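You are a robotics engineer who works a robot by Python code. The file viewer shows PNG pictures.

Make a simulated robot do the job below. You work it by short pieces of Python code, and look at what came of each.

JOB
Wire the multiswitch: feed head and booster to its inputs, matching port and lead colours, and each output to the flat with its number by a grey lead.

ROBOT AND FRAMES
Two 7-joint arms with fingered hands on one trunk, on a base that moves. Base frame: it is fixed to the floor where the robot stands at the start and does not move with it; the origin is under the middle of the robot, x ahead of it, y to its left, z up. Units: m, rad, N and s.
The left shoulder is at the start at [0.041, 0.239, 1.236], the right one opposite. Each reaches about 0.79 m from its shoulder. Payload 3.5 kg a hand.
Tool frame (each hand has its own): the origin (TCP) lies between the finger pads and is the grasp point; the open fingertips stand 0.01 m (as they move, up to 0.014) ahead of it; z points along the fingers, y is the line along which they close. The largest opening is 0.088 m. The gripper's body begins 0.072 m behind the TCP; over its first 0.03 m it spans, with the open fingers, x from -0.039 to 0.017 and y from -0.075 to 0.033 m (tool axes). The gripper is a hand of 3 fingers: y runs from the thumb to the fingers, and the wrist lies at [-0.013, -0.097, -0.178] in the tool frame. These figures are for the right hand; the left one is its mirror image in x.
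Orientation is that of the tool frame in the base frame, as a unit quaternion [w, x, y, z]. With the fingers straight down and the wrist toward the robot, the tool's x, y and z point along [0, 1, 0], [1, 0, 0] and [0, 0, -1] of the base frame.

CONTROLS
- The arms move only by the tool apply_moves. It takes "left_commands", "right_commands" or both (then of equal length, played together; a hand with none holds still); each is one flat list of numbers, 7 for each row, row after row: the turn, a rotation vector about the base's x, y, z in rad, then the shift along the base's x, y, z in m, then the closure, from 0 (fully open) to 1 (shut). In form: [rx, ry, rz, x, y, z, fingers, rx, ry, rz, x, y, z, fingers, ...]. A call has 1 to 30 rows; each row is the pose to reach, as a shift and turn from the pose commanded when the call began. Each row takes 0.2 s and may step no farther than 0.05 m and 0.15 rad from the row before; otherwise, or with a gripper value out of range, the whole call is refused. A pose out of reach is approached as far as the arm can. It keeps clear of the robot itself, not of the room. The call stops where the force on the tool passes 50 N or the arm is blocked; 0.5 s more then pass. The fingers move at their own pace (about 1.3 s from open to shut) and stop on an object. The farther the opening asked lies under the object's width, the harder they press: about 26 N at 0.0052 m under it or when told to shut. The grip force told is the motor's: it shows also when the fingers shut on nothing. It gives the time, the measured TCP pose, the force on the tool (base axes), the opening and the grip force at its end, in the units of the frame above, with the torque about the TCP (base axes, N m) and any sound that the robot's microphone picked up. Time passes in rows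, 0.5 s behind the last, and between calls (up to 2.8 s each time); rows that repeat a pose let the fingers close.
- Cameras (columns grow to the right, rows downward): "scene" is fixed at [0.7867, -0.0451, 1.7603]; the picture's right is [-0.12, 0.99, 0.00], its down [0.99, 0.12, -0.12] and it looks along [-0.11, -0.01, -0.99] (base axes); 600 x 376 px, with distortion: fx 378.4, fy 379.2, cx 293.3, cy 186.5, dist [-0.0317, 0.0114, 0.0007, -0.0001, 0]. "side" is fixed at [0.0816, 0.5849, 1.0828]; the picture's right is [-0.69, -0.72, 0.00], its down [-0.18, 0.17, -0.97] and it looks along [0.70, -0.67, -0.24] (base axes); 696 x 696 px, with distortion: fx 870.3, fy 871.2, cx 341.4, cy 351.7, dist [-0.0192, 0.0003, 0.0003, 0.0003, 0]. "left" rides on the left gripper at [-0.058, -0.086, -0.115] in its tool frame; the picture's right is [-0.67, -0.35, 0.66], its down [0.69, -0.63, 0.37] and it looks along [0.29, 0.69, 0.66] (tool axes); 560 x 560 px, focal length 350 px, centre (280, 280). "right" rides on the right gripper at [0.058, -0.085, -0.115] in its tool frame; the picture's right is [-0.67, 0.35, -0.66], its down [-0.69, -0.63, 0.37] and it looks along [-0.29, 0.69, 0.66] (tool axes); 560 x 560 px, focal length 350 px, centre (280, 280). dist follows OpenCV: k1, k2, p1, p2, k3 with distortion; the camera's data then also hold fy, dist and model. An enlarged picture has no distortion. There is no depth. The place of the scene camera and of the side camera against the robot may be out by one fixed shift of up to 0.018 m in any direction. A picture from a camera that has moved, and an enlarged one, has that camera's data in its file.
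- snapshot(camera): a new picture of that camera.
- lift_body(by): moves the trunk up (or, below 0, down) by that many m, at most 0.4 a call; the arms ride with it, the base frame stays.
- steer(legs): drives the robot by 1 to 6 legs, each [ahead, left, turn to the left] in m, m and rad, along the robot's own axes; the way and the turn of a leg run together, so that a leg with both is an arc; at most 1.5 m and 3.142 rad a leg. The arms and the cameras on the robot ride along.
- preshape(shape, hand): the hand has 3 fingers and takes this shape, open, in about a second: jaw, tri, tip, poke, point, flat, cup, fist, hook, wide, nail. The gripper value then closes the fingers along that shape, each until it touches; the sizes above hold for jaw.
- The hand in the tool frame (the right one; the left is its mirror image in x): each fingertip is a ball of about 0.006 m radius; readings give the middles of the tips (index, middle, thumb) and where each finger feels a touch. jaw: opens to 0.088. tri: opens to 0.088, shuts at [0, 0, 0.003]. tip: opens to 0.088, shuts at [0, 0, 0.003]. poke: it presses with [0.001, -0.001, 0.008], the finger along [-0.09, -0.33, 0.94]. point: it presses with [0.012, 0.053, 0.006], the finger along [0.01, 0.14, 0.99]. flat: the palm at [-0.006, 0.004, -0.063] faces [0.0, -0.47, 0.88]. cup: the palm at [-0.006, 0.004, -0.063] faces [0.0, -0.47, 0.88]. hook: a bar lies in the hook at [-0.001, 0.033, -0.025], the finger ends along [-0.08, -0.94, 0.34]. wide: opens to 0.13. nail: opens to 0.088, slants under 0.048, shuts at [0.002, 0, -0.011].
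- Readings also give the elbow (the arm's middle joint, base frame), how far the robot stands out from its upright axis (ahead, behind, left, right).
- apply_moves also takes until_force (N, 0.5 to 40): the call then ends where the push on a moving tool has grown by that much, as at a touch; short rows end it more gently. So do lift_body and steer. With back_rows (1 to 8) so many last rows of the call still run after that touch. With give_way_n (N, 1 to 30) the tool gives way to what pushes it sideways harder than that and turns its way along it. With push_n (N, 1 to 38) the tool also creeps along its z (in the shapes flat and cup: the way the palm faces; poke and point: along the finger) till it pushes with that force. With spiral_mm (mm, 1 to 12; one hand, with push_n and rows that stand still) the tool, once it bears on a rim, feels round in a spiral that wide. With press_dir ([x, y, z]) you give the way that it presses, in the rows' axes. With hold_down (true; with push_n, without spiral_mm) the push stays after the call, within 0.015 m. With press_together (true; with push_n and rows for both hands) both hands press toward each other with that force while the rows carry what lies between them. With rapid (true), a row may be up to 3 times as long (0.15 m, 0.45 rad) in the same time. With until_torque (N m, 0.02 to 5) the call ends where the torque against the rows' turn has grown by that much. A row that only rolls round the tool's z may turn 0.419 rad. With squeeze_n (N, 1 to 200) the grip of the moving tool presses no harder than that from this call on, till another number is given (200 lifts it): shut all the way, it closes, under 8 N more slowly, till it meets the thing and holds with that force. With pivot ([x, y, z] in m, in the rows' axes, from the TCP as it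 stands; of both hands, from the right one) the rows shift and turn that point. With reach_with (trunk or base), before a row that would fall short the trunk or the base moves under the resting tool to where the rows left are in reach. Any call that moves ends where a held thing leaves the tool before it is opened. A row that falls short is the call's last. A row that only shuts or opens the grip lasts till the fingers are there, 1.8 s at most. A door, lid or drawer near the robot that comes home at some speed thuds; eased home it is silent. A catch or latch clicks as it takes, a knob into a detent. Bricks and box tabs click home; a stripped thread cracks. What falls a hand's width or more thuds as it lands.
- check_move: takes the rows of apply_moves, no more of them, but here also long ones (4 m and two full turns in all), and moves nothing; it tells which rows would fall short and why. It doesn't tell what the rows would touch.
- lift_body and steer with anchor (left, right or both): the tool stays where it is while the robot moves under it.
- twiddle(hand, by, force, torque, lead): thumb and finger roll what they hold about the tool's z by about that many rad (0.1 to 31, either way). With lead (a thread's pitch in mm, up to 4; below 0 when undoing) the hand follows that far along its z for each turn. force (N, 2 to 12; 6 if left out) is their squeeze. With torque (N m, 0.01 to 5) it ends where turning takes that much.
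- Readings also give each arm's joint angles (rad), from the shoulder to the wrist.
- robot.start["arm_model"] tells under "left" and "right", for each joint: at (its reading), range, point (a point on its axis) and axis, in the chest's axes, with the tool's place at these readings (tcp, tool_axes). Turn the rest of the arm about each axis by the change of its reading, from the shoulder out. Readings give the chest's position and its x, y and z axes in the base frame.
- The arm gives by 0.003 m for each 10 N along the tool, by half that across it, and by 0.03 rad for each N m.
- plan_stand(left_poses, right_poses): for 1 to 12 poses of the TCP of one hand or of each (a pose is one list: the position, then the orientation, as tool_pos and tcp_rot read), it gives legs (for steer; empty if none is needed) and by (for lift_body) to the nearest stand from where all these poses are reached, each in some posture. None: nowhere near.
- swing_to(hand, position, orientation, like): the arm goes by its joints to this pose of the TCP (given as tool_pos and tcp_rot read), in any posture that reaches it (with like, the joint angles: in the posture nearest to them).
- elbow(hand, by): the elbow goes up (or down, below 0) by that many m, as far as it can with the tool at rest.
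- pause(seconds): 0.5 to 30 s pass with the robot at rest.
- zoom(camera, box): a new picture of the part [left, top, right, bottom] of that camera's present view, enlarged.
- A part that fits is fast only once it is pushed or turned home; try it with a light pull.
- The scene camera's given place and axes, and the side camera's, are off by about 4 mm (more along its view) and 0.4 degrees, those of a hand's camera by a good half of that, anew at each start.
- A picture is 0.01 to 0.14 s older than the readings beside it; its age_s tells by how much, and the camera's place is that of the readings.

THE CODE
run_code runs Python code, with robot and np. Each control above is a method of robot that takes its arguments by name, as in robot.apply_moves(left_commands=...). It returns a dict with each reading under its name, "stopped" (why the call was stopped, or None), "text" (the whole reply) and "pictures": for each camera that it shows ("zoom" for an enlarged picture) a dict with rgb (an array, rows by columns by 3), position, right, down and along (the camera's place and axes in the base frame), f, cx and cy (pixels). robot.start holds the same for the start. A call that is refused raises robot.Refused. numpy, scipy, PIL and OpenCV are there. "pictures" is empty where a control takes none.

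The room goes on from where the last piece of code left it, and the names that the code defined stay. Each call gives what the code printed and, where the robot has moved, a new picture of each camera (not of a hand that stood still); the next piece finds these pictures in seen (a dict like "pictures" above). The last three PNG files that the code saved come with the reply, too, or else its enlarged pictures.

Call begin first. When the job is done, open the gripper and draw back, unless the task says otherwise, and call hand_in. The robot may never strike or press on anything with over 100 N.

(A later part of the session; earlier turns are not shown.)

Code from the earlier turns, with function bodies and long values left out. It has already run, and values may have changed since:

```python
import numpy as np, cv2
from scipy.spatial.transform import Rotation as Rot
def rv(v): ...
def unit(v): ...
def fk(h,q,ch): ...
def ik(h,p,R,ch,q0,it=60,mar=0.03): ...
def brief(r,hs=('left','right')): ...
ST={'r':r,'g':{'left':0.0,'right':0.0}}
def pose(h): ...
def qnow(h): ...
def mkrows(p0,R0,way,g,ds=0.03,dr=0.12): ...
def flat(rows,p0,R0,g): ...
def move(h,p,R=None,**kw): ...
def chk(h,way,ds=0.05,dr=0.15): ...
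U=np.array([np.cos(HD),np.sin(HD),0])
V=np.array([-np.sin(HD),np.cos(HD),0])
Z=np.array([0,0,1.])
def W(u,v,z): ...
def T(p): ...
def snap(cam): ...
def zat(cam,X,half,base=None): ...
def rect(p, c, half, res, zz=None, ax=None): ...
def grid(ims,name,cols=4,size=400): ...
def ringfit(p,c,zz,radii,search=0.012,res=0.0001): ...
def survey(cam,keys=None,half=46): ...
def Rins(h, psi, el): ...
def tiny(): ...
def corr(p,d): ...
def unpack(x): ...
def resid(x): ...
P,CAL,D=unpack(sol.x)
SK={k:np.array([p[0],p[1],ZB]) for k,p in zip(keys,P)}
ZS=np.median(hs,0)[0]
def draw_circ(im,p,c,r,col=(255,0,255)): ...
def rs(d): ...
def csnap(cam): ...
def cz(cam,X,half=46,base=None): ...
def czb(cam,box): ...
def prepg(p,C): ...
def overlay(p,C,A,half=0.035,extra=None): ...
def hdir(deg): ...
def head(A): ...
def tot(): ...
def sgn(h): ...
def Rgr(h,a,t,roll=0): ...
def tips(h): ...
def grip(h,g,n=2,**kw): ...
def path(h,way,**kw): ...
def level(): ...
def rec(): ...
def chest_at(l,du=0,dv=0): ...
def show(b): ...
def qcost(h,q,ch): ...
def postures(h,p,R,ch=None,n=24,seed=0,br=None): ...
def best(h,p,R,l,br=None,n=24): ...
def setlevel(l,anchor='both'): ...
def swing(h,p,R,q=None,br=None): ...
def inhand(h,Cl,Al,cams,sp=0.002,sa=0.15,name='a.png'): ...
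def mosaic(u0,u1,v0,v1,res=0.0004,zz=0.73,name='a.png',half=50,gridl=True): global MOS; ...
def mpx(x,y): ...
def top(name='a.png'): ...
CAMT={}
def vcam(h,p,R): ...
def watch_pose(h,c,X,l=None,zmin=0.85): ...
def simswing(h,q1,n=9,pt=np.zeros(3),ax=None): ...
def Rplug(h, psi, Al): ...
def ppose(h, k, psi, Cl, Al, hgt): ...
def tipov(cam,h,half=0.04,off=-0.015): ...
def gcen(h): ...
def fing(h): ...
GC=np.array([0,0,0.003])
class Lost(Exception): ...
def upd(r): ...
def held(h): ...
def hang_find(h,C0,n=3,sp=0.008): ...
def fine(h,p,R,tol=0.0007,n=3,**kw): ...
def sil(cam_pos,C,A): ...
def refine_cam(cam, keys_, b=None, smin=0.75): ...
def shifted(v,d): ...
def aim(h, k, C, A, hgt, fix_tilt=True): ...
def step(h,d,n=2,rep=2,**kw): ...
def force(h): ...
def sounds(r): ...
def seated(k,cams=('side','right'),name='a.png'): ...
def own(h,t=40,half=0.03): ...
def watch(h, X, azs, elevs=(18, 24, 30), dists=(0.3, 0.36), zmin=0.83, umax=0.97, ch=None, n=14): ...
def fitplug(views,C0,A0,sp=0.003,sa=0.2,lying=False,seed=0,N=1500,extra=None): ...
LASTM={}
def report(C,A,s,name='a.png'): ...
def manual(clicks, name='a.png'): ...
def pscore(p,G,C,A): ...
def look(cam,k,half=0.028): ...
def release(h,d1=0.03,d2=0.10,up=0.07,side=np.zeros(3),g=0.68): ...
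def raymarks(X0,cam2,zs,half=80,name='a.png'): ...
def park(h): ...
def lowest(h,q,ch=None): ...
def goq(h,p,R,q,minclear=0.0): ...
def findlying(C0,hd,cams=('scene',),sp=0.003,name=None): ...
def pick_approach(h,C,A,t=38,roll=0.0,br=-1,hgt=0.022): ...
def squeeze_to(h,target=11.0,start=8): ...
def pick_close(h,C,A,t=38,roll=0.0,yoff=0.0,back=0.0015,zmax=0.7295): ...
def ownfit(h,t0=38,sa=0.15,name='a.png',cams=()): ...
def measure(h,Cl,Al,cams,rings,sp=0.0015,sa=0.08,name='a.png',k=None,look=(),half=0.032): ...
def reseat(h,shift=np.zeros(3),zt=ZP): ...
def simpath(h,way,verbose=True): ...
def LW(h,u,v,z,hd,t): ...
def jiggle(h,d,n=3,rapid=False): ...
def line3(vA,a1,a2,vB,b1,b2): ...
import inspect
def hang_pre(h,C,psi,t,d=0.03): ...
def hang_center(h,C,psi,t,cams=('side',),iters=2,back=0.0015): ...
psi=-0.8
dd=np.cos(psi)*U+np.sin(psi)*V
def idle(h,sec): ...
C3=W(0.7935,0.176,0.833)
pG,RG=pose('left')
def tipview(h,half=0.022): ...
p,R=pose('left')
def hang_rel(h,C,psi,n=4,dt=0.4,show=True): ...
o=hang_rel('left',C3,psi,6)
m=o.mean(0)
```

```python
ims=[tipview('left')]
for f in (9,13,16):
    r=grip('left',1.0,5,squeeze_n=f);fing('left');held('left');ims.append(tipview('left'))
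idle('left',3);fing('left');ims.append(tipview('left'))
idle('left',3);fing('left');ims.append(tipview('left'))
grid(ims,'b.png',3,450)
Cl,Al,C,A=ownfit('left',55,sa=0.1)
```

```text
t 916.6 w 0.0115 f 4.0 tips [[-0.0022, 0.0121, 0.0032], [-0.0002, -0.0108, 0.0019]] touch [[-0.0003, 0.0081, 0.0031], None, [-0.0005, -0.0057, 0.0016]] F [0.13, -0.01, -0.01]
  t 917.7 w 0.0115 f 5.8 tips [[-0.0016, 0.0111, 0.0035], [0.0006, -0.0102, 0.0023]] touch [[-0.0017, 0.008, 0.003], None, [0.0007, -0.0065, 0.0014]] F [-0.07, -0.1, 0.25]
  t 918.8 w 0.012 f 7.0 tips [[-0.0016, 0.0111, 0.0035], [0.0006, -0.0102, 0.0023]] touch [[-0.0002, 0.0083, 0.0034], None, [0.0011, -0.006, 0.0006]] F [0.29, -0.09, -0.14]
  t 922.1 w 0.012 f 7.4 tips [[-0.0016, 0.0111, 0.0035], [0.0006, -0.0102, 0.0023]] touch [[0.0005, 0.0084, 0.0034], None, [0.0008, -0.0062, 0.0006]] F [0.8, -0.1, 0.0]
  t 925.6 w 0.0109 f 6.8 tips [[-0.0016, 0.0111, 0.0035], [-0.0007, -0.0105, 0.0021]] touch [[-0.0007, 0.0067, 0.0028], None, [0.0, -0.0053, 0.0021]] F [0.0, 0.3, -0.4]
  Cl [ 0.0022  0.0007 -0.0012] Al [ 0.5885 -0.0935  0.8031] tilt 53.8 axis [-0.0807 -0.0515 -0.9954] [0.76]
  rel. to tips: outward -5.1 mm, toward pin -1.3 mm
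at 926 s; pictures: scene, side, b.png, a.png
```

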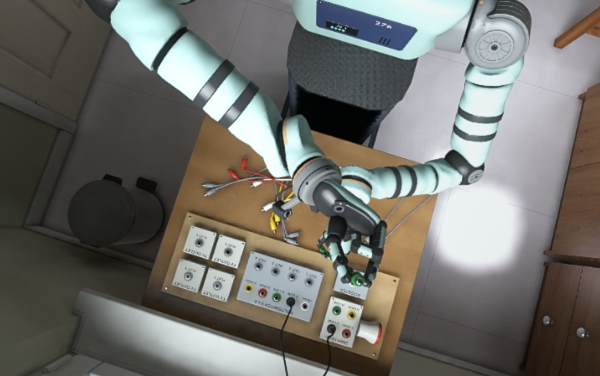

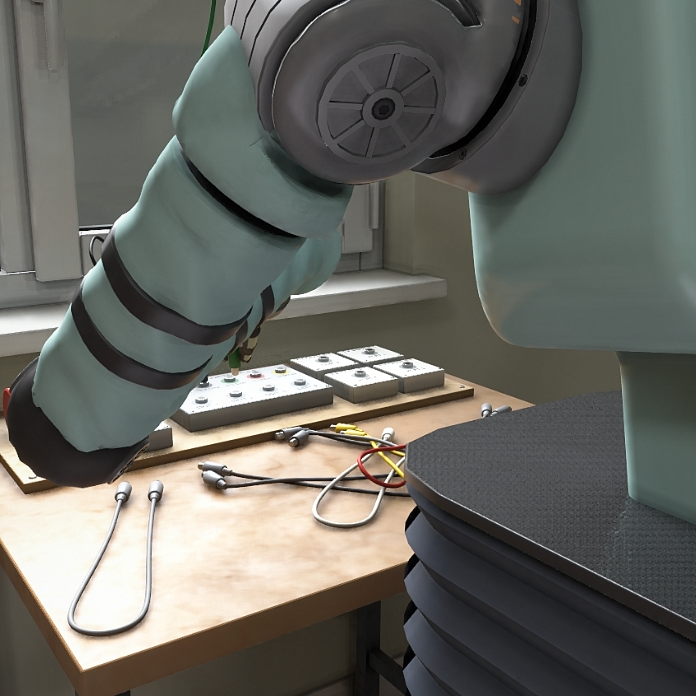

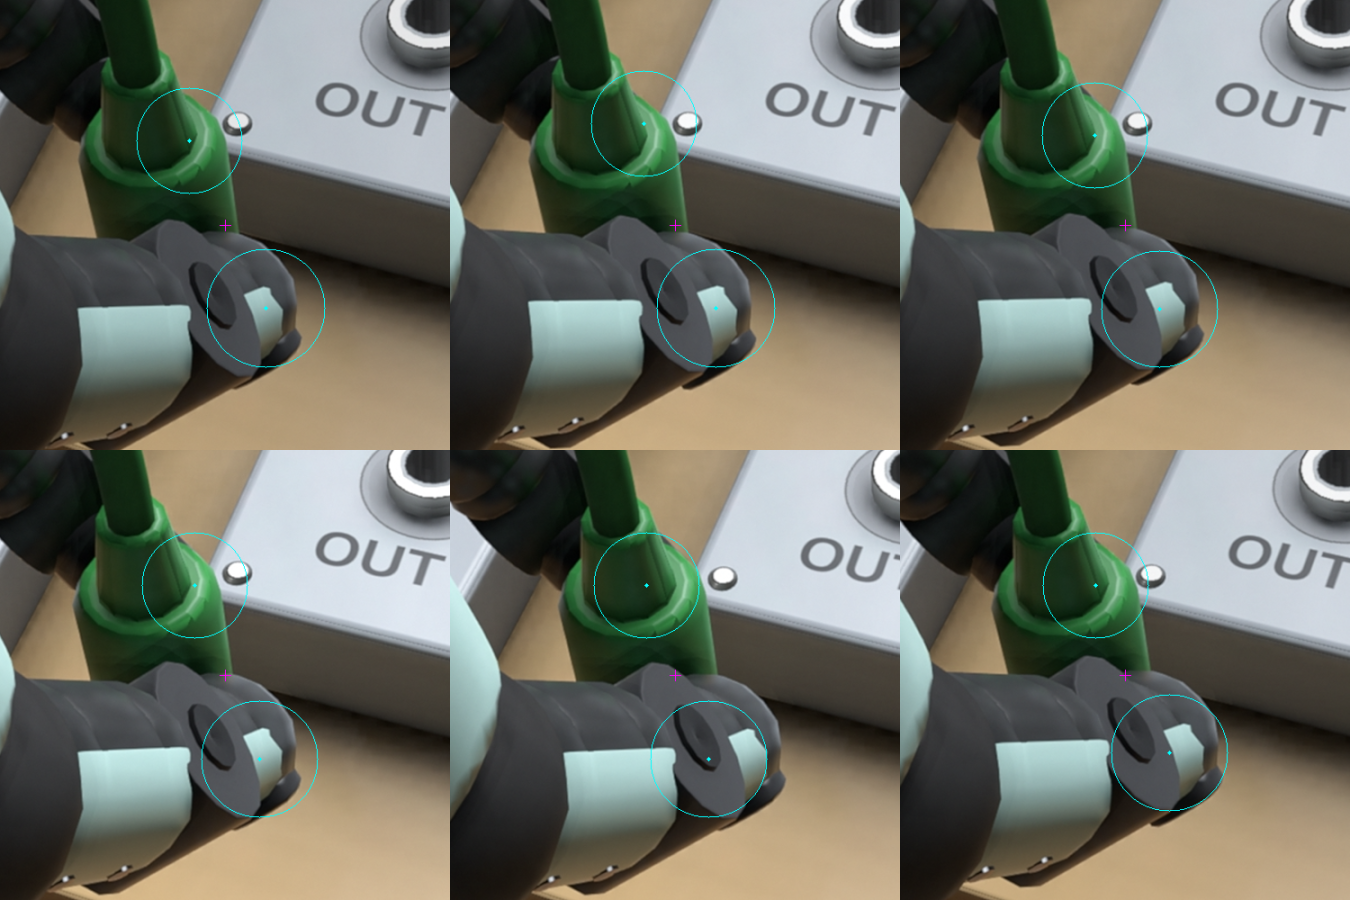

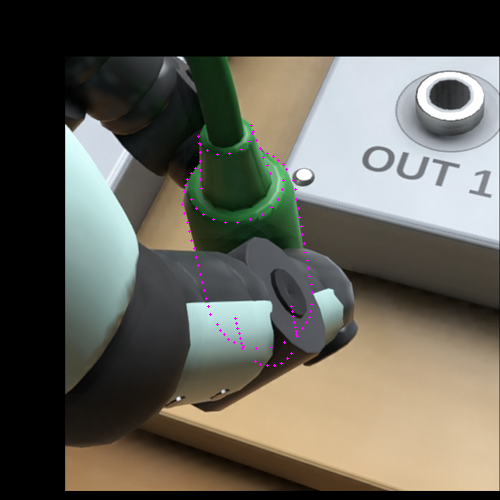

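```python
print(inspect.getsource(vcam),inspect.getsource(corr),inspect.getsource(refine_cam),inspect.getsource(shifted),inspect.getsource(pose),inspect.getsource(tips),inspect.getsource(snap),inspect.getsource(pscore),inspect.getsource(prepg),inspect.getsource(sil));print(CAMT,CAL)
def tool_of(v,h):
    v0=vcam(h,np.zeros(3),np.eye(3));R0=np.array([v0['right'],v0['down'],v0['along']]).T
    Rv=np.array([v['right'],v['down'],v['along']]).T;R=Rv@np.linalg.inv(R0)
    u_,s_,vt=np.linalg.svd(R);R=u_@vt
    return np.array(v['position'])-R@np.array(v0['position']),R
for i in range(3):
    p,R=pose('left');b=csnap('left');v=cz('left',p,60,b)
    for x in (b,v):
        p2,R2=tool_of(x,'left');print(np.round((p2-p)*1000,2),np.round(Rot.from_matrix(R2@R.T).as_rotvec(),4))
    if i==0: upd(robot.pause(seconds=0.5))
    else: idle('left',0.4)
```

```text
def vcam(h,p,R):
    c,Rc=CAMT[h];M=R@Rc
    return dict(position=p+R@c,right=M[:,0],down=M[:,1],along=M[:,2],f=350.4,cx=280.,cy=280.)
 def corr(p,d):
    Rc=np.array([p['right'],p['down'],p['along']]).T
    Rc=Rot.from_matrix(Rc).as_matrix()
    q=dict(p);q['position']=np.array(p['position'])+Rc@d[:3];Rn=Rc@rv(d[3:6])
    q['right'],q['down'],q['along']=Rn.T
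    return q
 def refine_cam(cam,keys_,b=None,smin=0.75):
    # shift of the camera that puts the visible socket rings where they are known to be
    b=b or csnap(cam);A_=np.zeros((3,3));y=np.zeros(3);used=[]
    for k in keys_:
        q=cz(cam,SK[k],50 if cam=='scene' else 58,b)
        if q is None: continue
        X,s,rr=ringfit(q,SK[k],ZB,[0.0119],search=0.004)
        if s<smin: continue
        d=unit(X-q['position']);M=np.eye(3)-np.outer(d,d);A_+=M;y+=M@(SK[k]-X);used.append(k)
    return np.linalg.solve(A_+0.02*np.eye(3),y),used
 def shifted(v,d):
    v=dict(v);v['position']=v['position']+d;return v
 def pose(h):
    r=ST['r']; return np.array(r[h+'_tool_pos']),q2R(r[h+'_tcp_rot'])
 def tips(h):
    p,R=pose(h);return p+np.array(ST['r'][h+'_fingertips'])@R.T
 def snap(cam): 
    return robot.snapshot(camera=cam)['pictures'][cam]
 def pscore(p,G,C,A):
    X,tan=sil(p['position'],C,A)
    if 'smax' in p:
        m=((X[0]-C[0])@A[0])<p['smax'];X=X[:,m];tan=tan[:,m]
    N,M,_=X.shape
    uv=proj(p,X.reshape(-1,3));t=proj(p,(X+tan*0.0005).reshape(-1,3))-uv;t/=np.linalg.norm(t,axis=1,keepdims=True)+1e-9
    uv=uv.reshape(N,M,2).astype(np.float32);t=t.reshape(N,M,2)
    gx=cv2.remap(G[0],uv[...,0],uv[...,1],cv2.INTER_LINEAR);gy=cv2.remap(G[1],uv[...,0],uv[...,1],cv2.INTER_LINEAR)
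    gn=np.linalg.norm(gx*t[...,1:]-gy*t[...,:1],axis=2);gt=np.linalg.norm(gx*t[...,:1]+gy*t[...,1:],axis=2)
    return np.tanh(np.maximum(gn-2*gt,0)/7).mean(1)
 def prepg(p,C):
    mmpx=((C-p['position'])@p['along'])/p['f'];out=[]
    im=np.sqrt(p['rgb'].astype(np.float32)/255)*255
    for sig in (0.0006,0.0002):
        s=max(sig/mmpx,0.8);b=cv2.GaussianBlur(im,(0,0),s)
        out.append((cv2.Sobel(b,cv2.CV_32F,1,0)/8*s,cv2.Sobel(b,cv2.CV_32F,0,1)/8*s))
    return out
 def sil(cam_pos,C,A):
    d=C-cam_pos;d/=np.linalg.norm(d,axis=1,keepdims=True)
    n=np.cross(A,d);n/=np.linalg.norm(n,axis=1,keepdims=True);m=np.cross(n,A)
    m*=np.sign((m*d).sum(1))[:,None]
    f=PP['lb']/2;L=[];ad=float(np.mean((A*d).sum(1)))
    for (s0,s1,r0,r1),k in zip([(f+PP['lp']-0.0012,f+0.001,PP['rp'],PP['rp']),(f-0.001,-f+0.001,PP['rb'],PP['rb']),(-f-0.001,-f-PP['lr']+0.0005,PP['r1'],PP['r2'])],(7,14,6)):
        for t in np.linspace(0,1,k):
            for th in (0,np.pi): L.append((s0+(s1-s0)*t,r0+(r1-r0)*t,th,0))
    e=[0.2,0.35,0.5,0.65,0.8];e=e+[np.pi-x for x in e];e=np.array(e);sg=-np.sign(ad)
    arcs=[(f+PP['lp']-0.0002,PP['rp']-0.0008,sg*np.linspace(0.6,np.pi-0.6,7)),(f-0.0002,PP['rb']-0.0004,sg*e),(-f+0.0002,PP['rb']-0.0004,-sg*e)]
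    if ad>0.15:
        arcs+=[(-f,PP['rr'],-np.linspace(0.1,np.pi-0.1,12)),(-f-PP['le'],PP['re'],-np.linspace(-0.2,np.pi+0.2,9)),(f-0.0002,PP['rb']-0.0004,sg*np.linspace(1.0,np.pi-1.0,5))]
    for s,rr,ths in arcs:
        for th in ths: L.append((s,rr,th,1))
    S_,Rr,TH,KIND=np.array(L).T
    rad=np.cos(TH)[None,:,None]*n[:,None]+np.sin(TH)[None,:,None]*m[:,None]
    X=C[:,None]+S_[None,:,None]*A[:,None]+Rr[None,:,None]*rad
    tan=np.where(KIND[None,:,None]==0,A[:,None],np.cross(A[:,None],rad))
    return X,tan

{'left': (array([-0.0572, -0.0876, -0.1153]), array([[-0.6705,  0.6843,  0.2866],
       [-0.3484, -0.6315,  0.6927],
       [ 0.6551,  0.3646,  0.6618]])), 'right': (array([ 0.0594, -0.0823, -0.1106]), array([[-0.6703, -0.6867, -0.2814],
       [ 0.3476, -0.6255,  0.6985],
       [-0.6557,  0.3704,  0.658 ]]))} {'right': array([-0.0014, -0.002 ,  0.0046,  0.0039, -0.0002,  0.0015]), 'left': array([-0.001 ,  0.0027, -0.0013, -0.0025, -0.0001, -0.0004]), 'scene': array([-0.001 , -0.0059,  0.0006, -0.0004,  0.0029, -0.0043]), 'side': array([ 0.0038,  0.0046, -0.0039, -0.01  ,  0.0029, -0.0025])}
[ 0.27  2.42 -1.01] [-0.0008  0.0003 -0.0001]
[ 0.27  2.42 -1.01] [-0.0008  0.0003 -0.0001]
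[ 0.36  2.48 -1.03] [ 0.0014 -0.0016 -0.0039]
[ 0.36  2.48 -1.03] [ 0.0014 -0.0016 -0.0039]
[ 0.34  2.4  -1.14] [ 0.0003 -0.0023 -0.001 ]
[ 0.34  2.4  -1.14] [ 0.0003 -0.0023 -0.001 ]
at 927 s; pictures: scene, side, 1348_zoom.png, 1351_zoom.png, 1354_zoom.png
```

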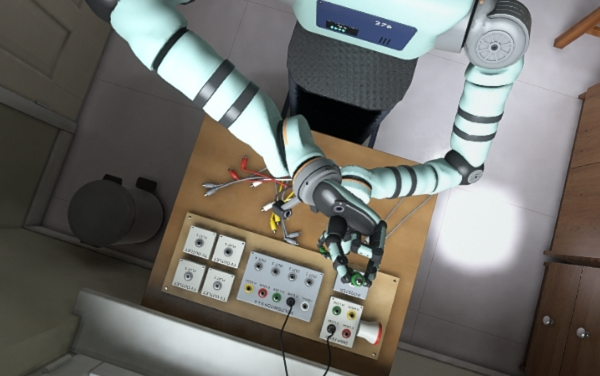

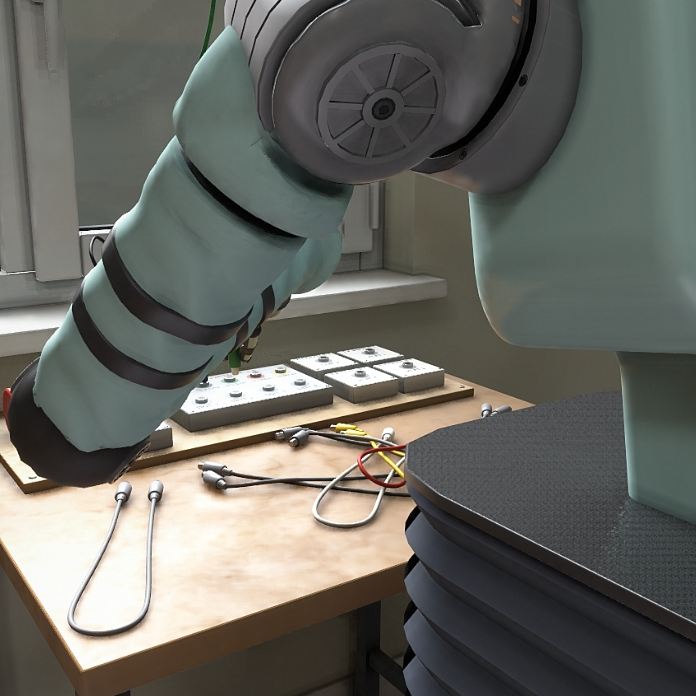

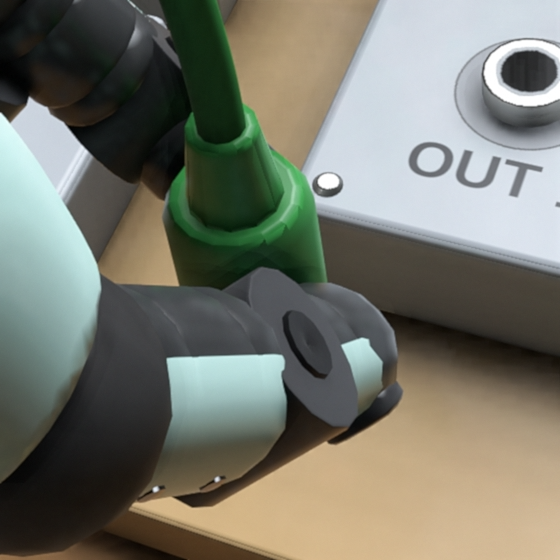

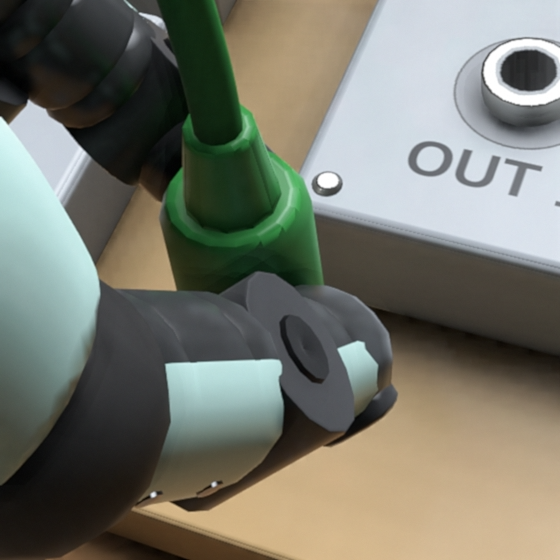

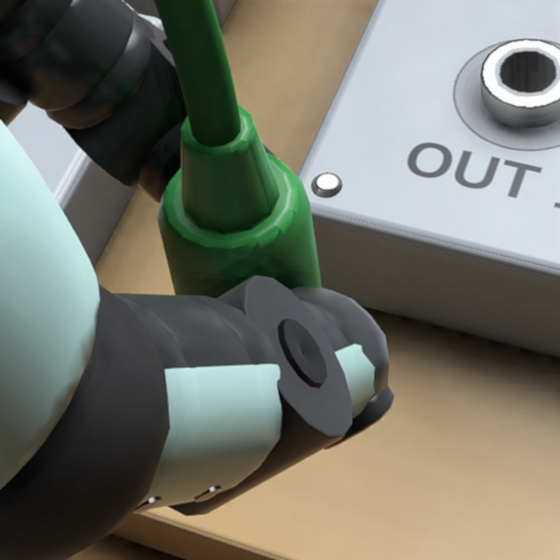

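```python
for h,s_ in (('left',-1),('right',1)):
    c0,Rc=CAMT[h];nom=np.array([s_*0.058,-0.086 if h=='left' else -0.085,-0.115])
    print(h,c0,nom+Rc@CAL[h][:3])
    CAMT[h]=(nom+Rc@CAL[h][:3],Rc)
def measure(h,Cl,Al,cams,rings,sp=0.0015,sa=0.08,name='a.png',k=None,look=(),half=0.032):
    p,R=pose(h);vw=[];C0=p+R@Cl
    for c in list(cams)+list(look):
        b=csnap(c);d=np.zeros(3)
        if c in('left','right') and rings:
            d,used=refine_cam(c,rings,b);print(' ',c,'shift',np.round(T(d)*1000,1),used)
        v=cz(c,C0-0.004*Z,{'scene':50,'side':58,h:64}.get(c,46),b)
        if v is not None: v=shifted(v,d)
        if v is not None and c==h: v['smax']=0.0005;p,R=tool_of(v,h)
        vw.append(v)
    f=np.array(ST['r'][h+'_fingertips']);mid=(f[0]+f[2])/2;ym=mid[1]*0.5;one=len(cams)==1
    ex=lambda C,A:0.004*((((C-p)@R[:,1]-ym)/(0.0003 if one else 0.0008))**2+((A@R[:,1])/(0.03 if one else 0.05))**2)
    Cl=np.array(Cl);Cl[1]=ym if one else Cl[1]
    C,A,s=fitplug(vw[:len(cams)],p+R@Cl,R@Al,sp=sp,sa=sa,N=1600,extra=ex)
    LASTM.update(h=h,p=p,R=R,vw=[v for v in vw if v is not None],k=k,half=half)
    out=report(C,A,s,name);Cl,Al=out[:2];n=unit([-Al[2]*sgn(h),0,abs(Al[0])])
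    print('  rel. to GC: outward %.1f mm, toward pin %.1f mm'%((Cl-GC)@n*1000,(Cl-GC)@Al*1000))
    return out
ClA,AlA,C,A=ownfit('left',55,sa=0.1)
p,R=pose('right')
r=move('right',W(0.84,0.19,1.275),R,ds=0.01);fing('right')
pp,Rp=ppose('left','Dgrn',-0.8,ClA,AlA,0.03)
r=path('left',[(W(0.88,0.235,0.835),Rp),(pp,Rp)],ds=0.012);fing('left')
p,R=pose('right')
r=move('right',W(0.85,0.195,1.25),R,ds=0.01);fing('right')
r=upd(robot.elbow(hand='left',by=0.10));brief(r,('left','right'));print(T(r['left_elbow']))
```

```text
left [-0.0572 -0.0876 -0.1153] [-0.0558 -0.0882 -0.1155]
right [ 0.0594 -0.0823 -0.1106] [ 0.059  -0.081  -0.1118]
  Cl [0.0032 0.0005 0.0008] Al [ 0.5985 -0.0991  0.795 ] tilt 53.0 axis [-0.0928 -0.0458 -0.9946] [0.8]
  rel. to GC: outward -3.9 mm, toward pin 0.1 mm
  t 929.5 w 0.0066 f 9.1 tips [[-0.0002, 0.0101, 0.004], [-0.0001, -0.011, 0.0022]] touch [[-0.0001, 0.0068, 0.0042], None, [-0.0005, -0.0068, 0.0025]] F [-0.5, 0.5, -0.6]
  t 933.0 w 0.012 f 6.5 tips [[-0.0016, 0.0111, 0.0035], [0.001, -0.0098, 0.0025]] touch [[-0.0004, 0.0069, 0.0015], None, [0.0011, -0.0053, 0.0008]] F [0.1, -0.5, 0.5]
  t 934.1 w 0.0066 f 8.7 tips [[-0.0002, 0.0101, 0.004], [-0.0001, -0.011, 0.0022]] touch [[-0.0006, 0.0074, 0.004], None, [-0.0003, -0.0077, 0.0035]] F [0.1, -0.7, -0.8]
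stopped: None | base [0.259, 0.0597, -0.177] chest [0.288, 0.0574, 1.1169] out [0.718, 0.242, 0.43, 0.34]
  left [0.975, 0.0903, 0.8126] [0.303, 0.461, 0.826, -0.11] F [0.9, 0.4, -0.1] w 0.0099 7.7 elbow [0.6737, 0.3459, 1.0609] q [1.396, 0.77, -1.541, 1.382, 0.653, -1.091, 2.8]
  right [0.8733, 0.0383, 1.251] [0.886, 0.002, 0.463, -0.006] F [-0.7, 0.6, -0.2] w 0.0066 9.1 elbow [0.5551, -0.2688, 1.2721] q [2.197, 0.707, -1.89, 1.696, -0.436, -1.131, 1.15]
[0.6004 0.4615 1.0609]
at 936 s; pictures: scene, right, left, side, a.png
```

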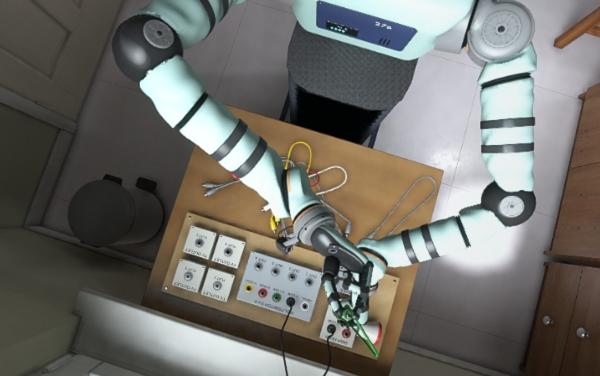

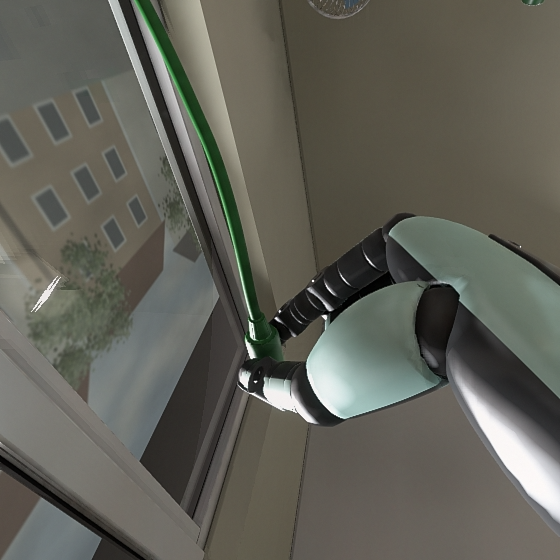

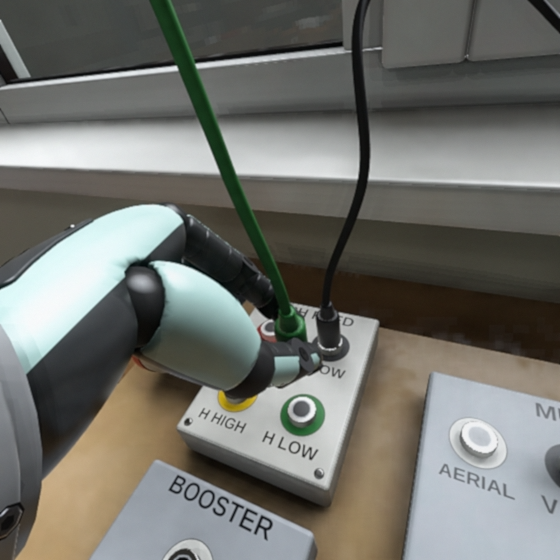

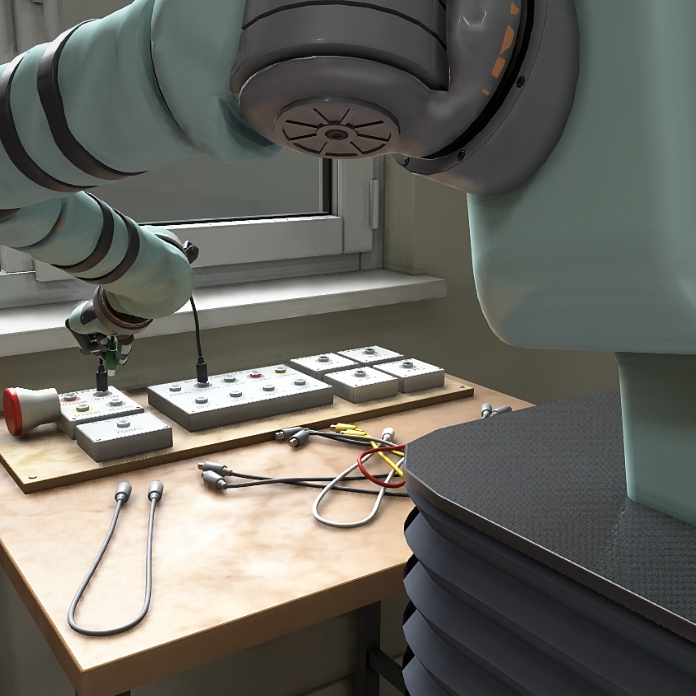

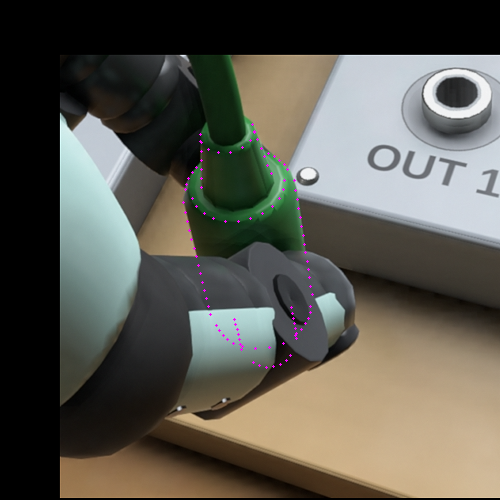

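```python
upd(robot.pause(seconds=0.5))
Cl,Al,C,A=measure('left',ClA,AlA,['left','side'],['Dgrn','Mwht'],k='Dgrn')
```

```text
left shift [ 0.7  0.1 -0.3] ['Dgrn', 'Mwht']
  Cl [0.0034 0.0001 0.0005] Al [0.5817 0.0396 0.8124] tilt 54.4 axis [ 0.1161  0.0742 -0.9905] [0.69, 0.54]
  tip - socket (mm) [ 6.3  1.3 29.4]
  rel. to GC: outward -4.3 mm, toward pin -0.0 mm
at 937 s; pictures: scene, side, a.png
```

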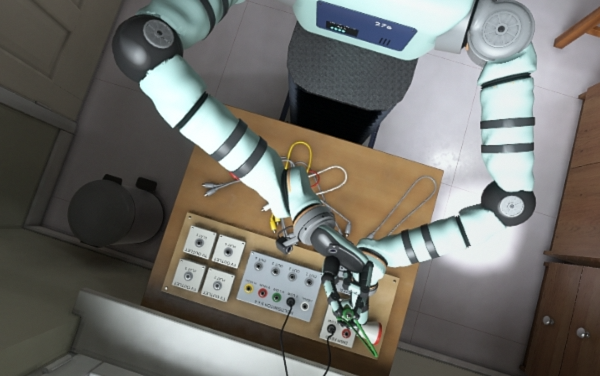

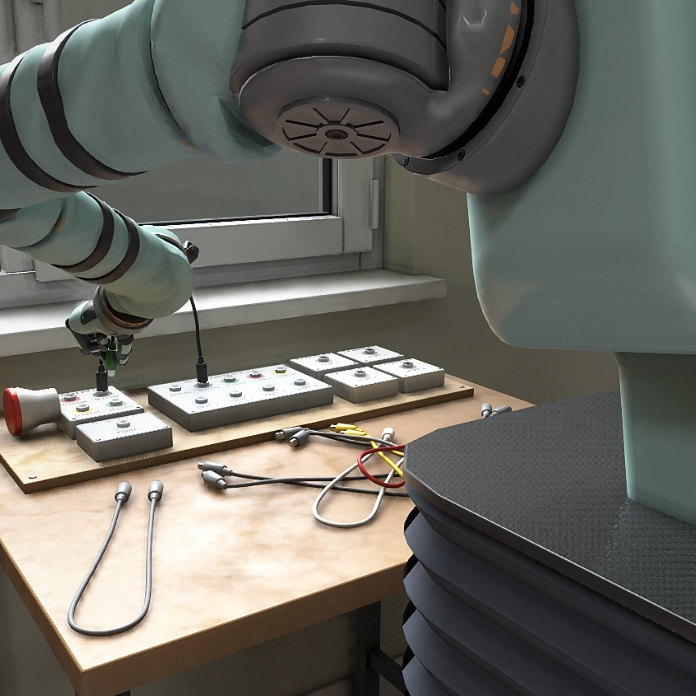

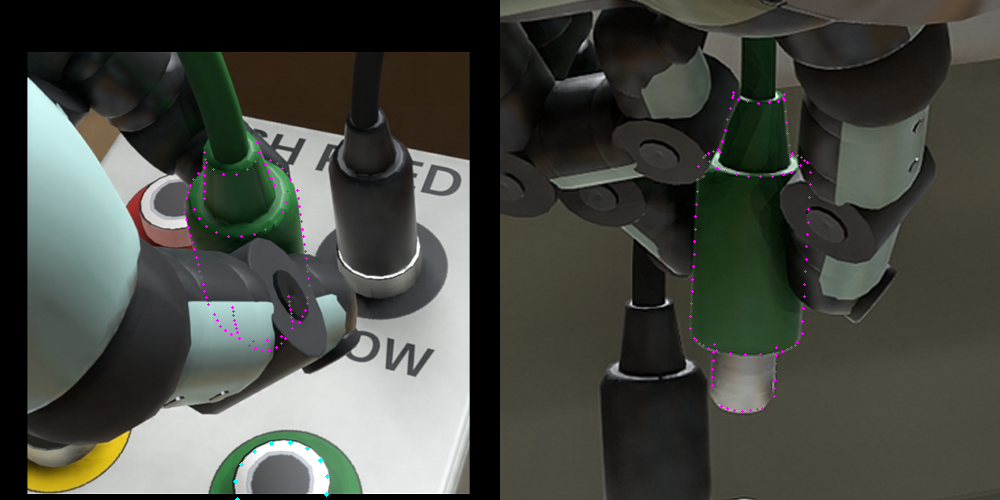

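```python
pp,Rp=aim('left','Dgrn',C,A,0.007)
p,R=pose('left');p_,R_=LASTM['p'],LASTM['R']
path('left',[(np.r_[pp[:2],p[2]-0.005],Rp),(pp,Rp)],ds=0.006)
upd(robot.pause(seconds=0.5));fing('left');print(T(ST['r']['left_elbow']))
Cl,Al,C,A=measure('left',Cl,Al,['left','side'],['Mwht','Dblk','Bwht'],k='Dgrn')
```

```text
t 938.6 w 0.0123 f 7.2 tips [[-0.0002, 0.0097, 0.0027], [-0.0006, -0.0109, 0.0021]] touch [[0.0001, 0.0062, 0.0026], None, [0.0005, -0.0069, 0.0008]] F [0.32, -0.12, 0.08]
[0.5973 0.4657 1.0523]
  left shift [ 0.2 -0.6  0.3] ['Mwht']
  Cl [ 0.0036 -0.      0.0006] Al [ 0.5771 -0.0184  0.8165] tilt 54.7 axis [-0.0367 -0.0407 -0.9985] [0.67, 0.67]
  tip - socket (mm) [-4.6  0.7  8.7]
  rel. to GC: outward -4.3 mm, toward pin 0.1 mm
at 939 s; pictures: scene, left, side, a.png
```

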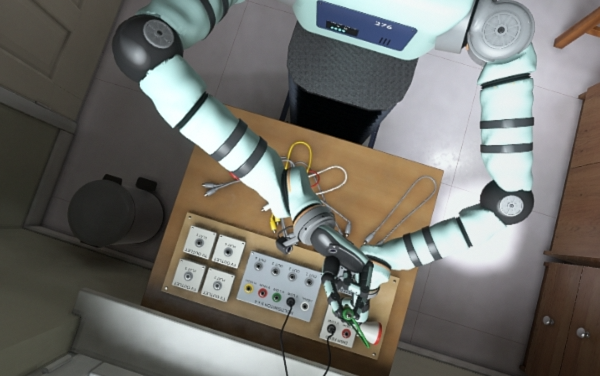

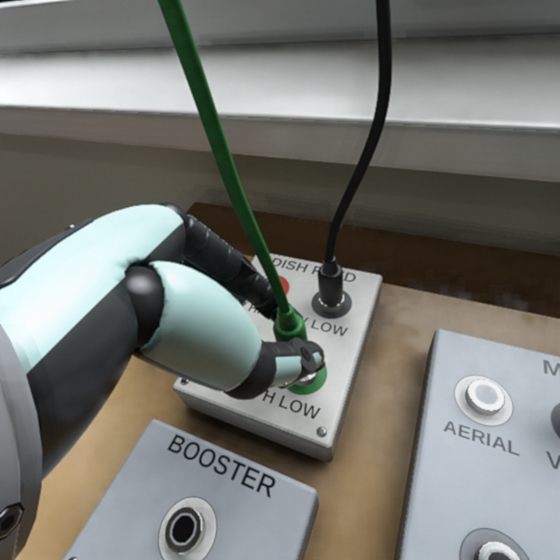

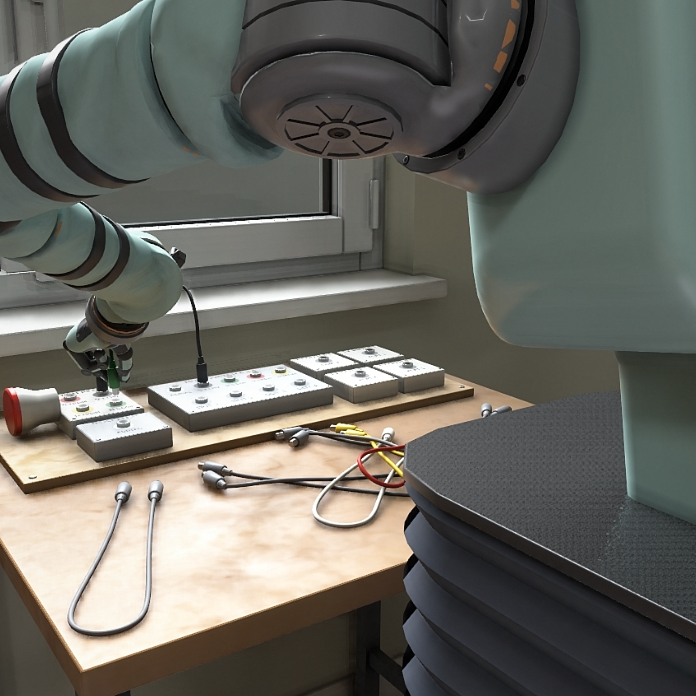

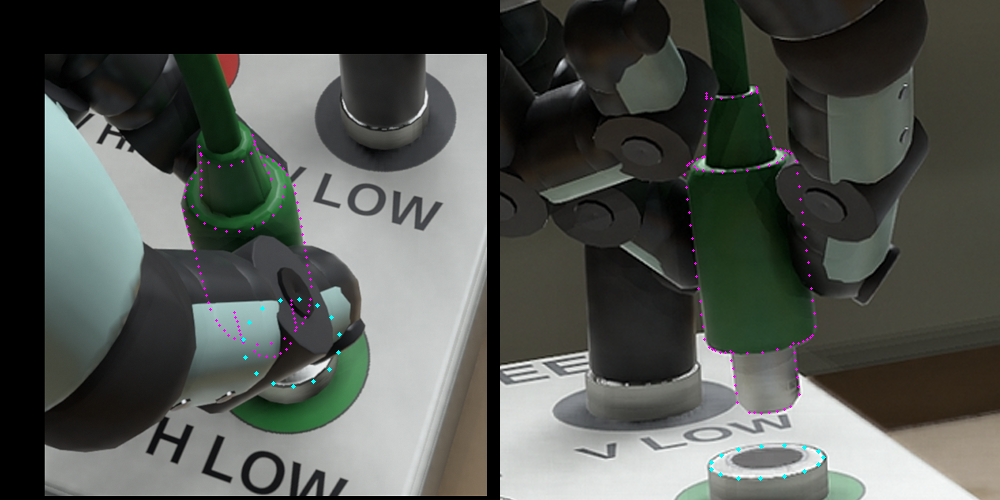

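```python
Cl,Al,C,A=manual([(225,137,-0.021),(239,189,-0.012),(768,406,0.021),(732,94,-0.021),(741,164,-0.012)],name='b.png')
src=inspect.getsource(measure).replace("(0.0003 if one else 0.0008)","(0.0005 if one else 0.003)")
exec(src)
Cl2,Al2,C2,A2=measure('left',Cl,Al,['left','side'],['Mwht','Bwht'],k='Dgrn')
```

```text
Cl [0.0032 0.0005 0.0012] Al [ 0.5659 -0.0169  0.8243] tilt 55.5 axis [-0.0262 -0.0495 -0.9984] [0.72 0.1  0.13 0.38 0.58]
  tip - socket (mm) [-3.6  0.4  8.4]
  left shift [ 0.2 -0.7  0.3] ['Mwht']
  Cl [0.0036 0.0001 0.0006] Al [ 0.5782 -0.016   0.8157] tilt 54.7 axis [-0.0359 -0.0381 -0.9986] [0.69, 0.68]
  tip - socket (mm) [-4.5  0.8  8.7]
  rel. to GC: outward -4.3 mm, toward pin 0.2 mm
at 939 s; pictures: b.png, a.png
```

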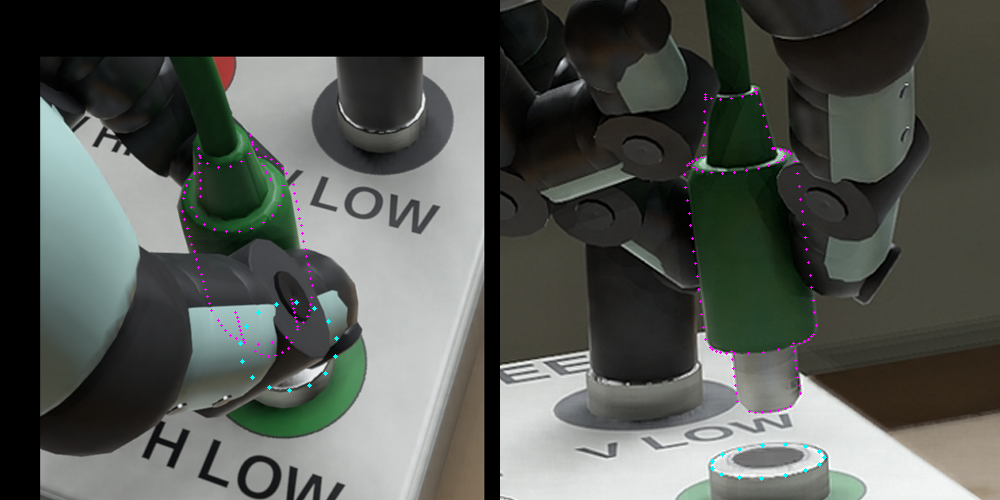

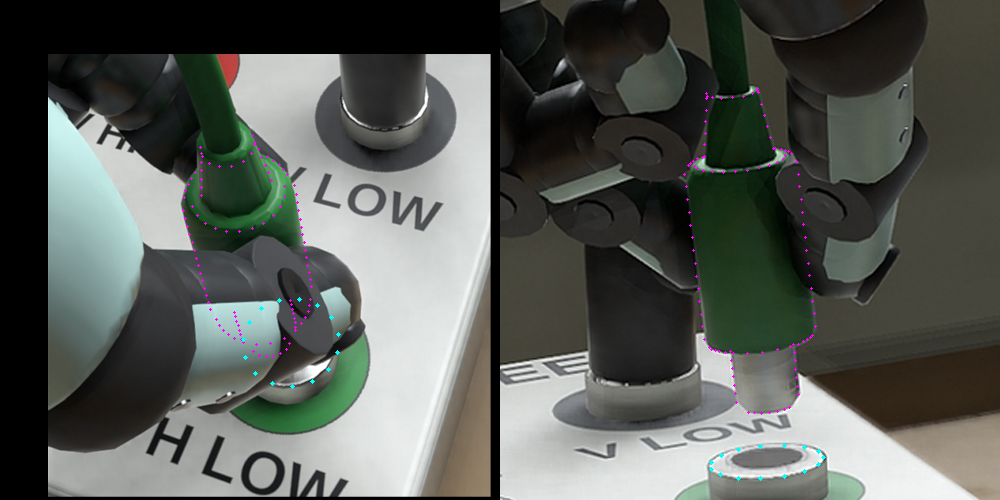

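```python
def relaim(h,k,C,A,hgt,fix=1.0,order='lat'):
    # relative move: measured tip to hgt above the collar, axis made vertical (fraction fix)
    tip=C+0.021*A;w=np.cross(A,-Z);n=np.linalg.norm(w);w=w/n*np.arcsin(n)*fix if n>1e-6 else np.zeros(3)
    arm=LASTM['p']-tip
    d=np.r_[SK[k][:2],ZS+hgt]-tip+rv(w)@arm-arm
    m=max(2,int(np.ceil(max(np.linalg.norm(d)/0.006,np.linalg.norm(w)/0.05))));cmd=[]
    for i in list(range(1,m+1))+[m,m]:
        f=i/m;dz=d[2]*f*f if d[2]<0 else d[2]*min(1,2*f)
        cmd+=[float(x) for x in w*f]+[float(d[0]*f),float(d[1]*f),float(dz),ST['g'][h]]
    r=upd(robot.apply_moves(**{h+'_commands':cmd}));print('  moved',np.round(T(d)*1000,1),'F',np.round(force(h),1),r['stopped'])
Cm=(C+C2)/2;Am=unit(A+A2)
relaim('left','Dgrn',Cm,Am,0.003)
upd(robot.pause(seconds=0.5))
Cl,Al,C,A=measure('left',Cl,Al,['left','side'],['Mwht','Bwht','Dblk'],k='Dgrn')
```

```text
moved [ 3.3 -1.6 -5.6] F [ 0.2  0.3 -0.1] None
  left shift [ 0.3 -0.3  0.2] ['Mwht']
  Cl [ 0.0032  0.     -0.0006] Al [ 0.573  -0.0092  0.8195] tilt 55.0 axis [ 0.0023  0.0041 -1.    ] [0.68, 0.6]
  tip - socket (mm) [ 1.7 -0.5  2.9]
  rel. to GC: outward -4.7 mm, toward pin -1.1 mm
at 940 s; pictures: scene, left, side, a.png
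```

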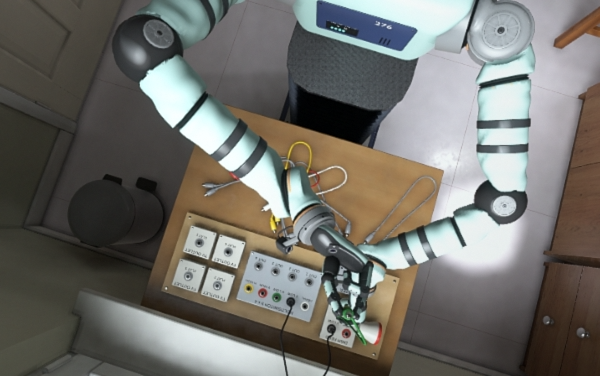

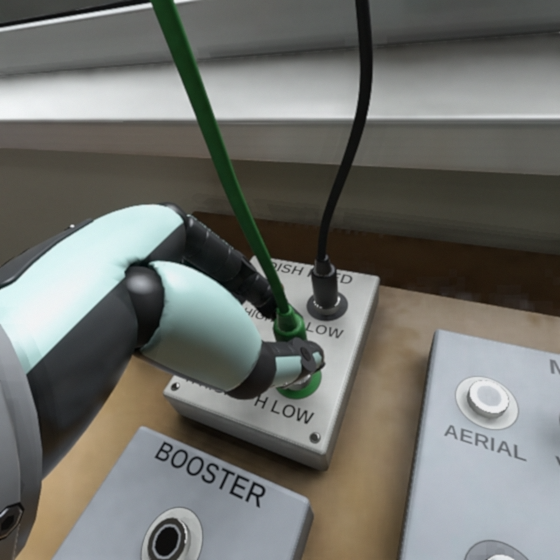

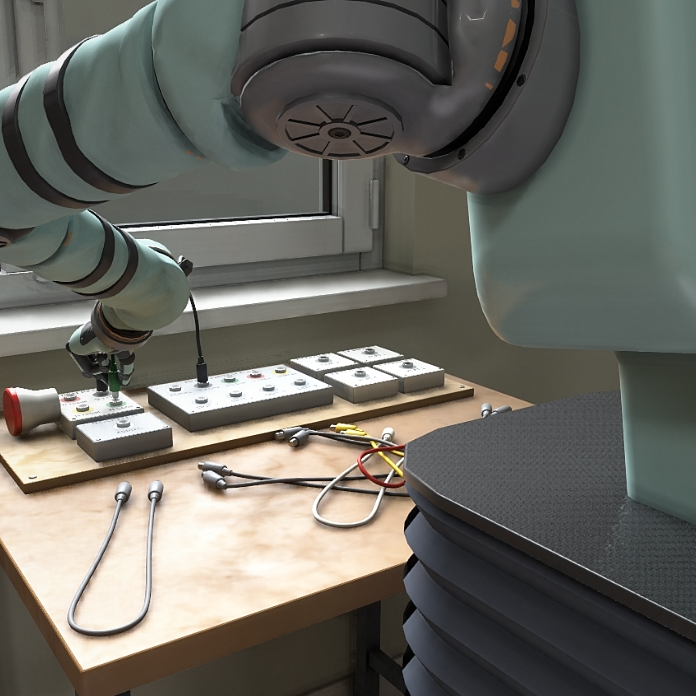

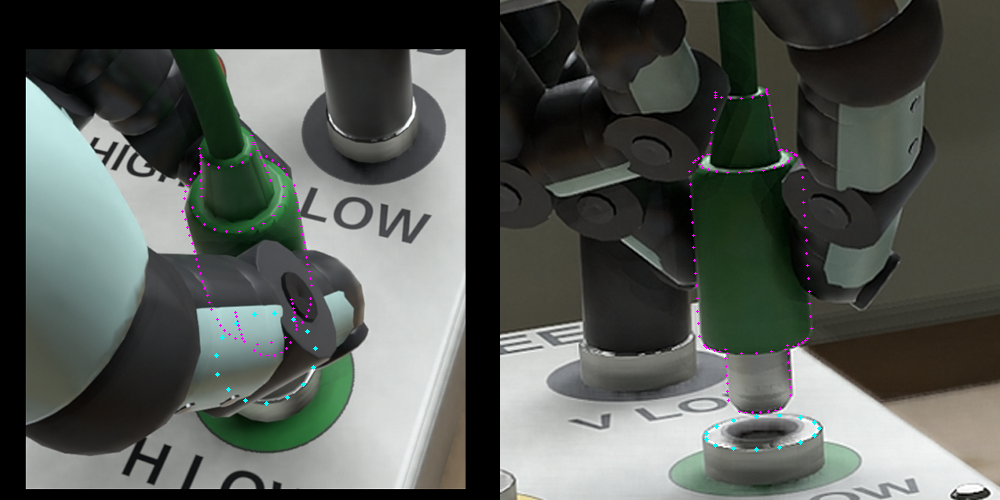

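```python
step('left',-0.002*U+0.0005*V-0.001*Z)
upd(robot.pause(seconds=0.5))
Cl,Al,C,A=measure('left',Cl,Al,['left','side'],['Mwht','Bwht','Dblk'],k='Dgrn')
```

```text
left shift [-0.2 -0.5 -0. ] ['Mwht']
  Cl [0.0034 0.0002 0.0004] Al [ 0.5696 -0.0148  0.8218] tilt 55.3 axis [ 0.0018 -0.0027 -1.    ] [0.7, 0.61]
  tip - socket (mm) [-1.2  0.3  1.9]
  rel. to GC: outward -4.3 mm, toward pin -0.2 mm
at 941 s; pictures: scene, side, a.png
```

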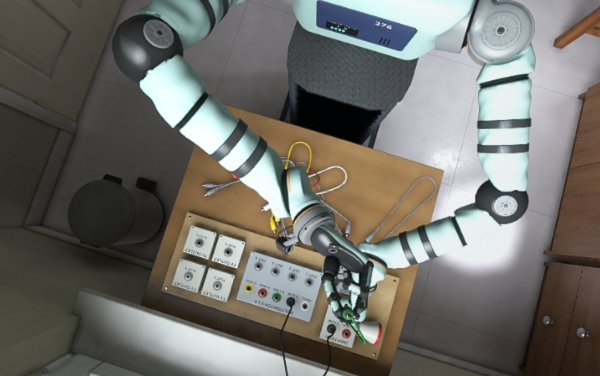

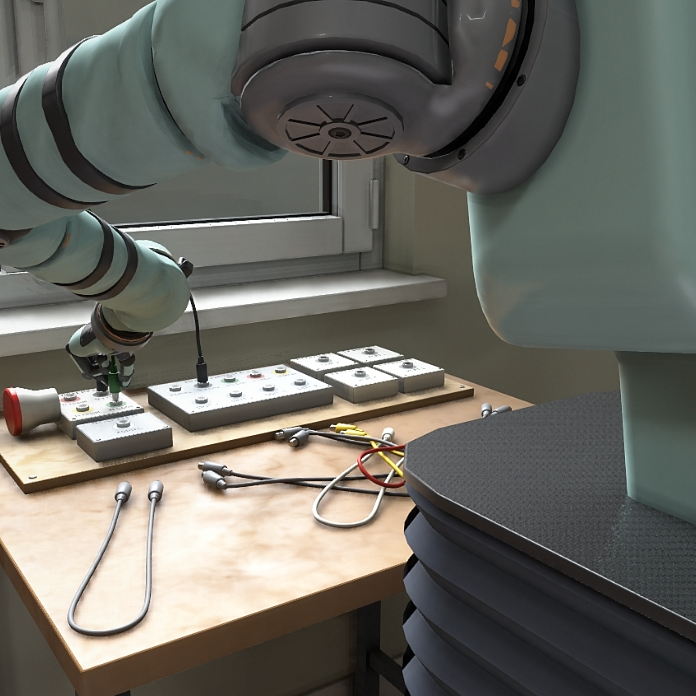

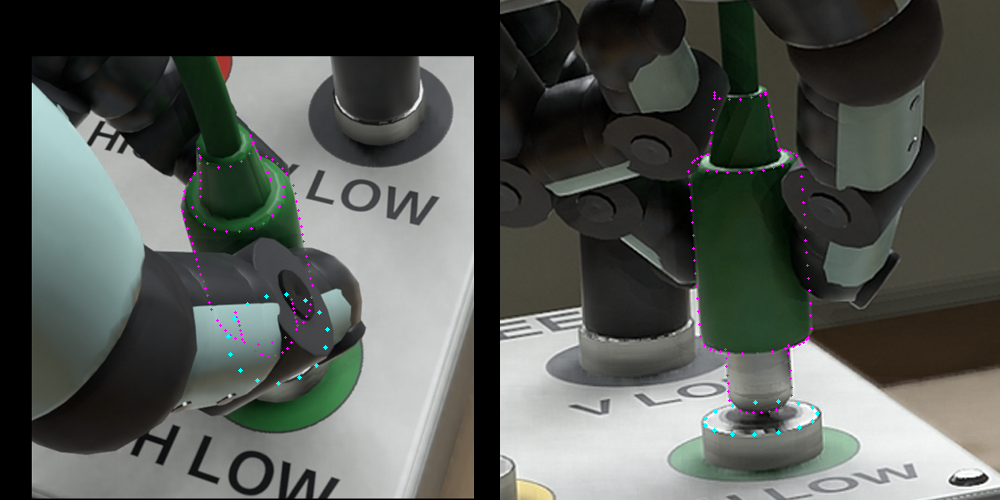

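```python
def push(h,n=8,dz=0.0025,fmax=14,first=np.zeros(3)):
    z0=pose(h)[0][2]
    for i in range(n):
        r=step(h,-dz*Z+(first if i==0 else 0),n=2,rep=2);F=force(h);s=sounds(r)
        print('  %d dz %.1f F %s w %.4f f %.1f %s %s'%(i,(pose(h)[0][2]-z0)*1000,np.round(F,1),r[h+'_gripper_width'],r[h+'_finger_force'],s,r['stopped'] or ''))
        if s and 'snap' in str(s): return True
        if F[2]>fmax or r['stopped']: return False
        if i<=1 and F[2]>3.0: print('  early contact');return False
    return False
step('left',0.0006*U-0.0002*V)
ok=push('left',7);print(ok)
grid([look('left','Dgrn'),look('side','Dgrn')],'a.png',2,500)
```

```text
  0 dz -2.6 F [0.1 0.3 1. ] w 0.0124 f 7.4 [] 
  1 dz -4.4 F [ 0.3 -0.8  1.8] w 0.0094 f 15.0 [] 
  2 dz -5.7 F [ 1.2 -2.5  5.3] w 0.0065 f 15.9 [] 
  3 dz -9.0 F [ 0.1 -2.9  5.2] w 0.0066 f 15.9 [] 
  4 dz -9.5 F [ 0.3 -3.7  5.6] w 0.0056 f 15.7 [] 
  5 dz -12.5 F [ 0.8 -3.7  6. ] w 0.0056 f 16.0 [] 
  6 dz -14.7 F [ 0.6 -4.   8.4] w 0.0055 f 15.9 [] 
False
at 950 s; pictures: scene, left, side, a.png
```

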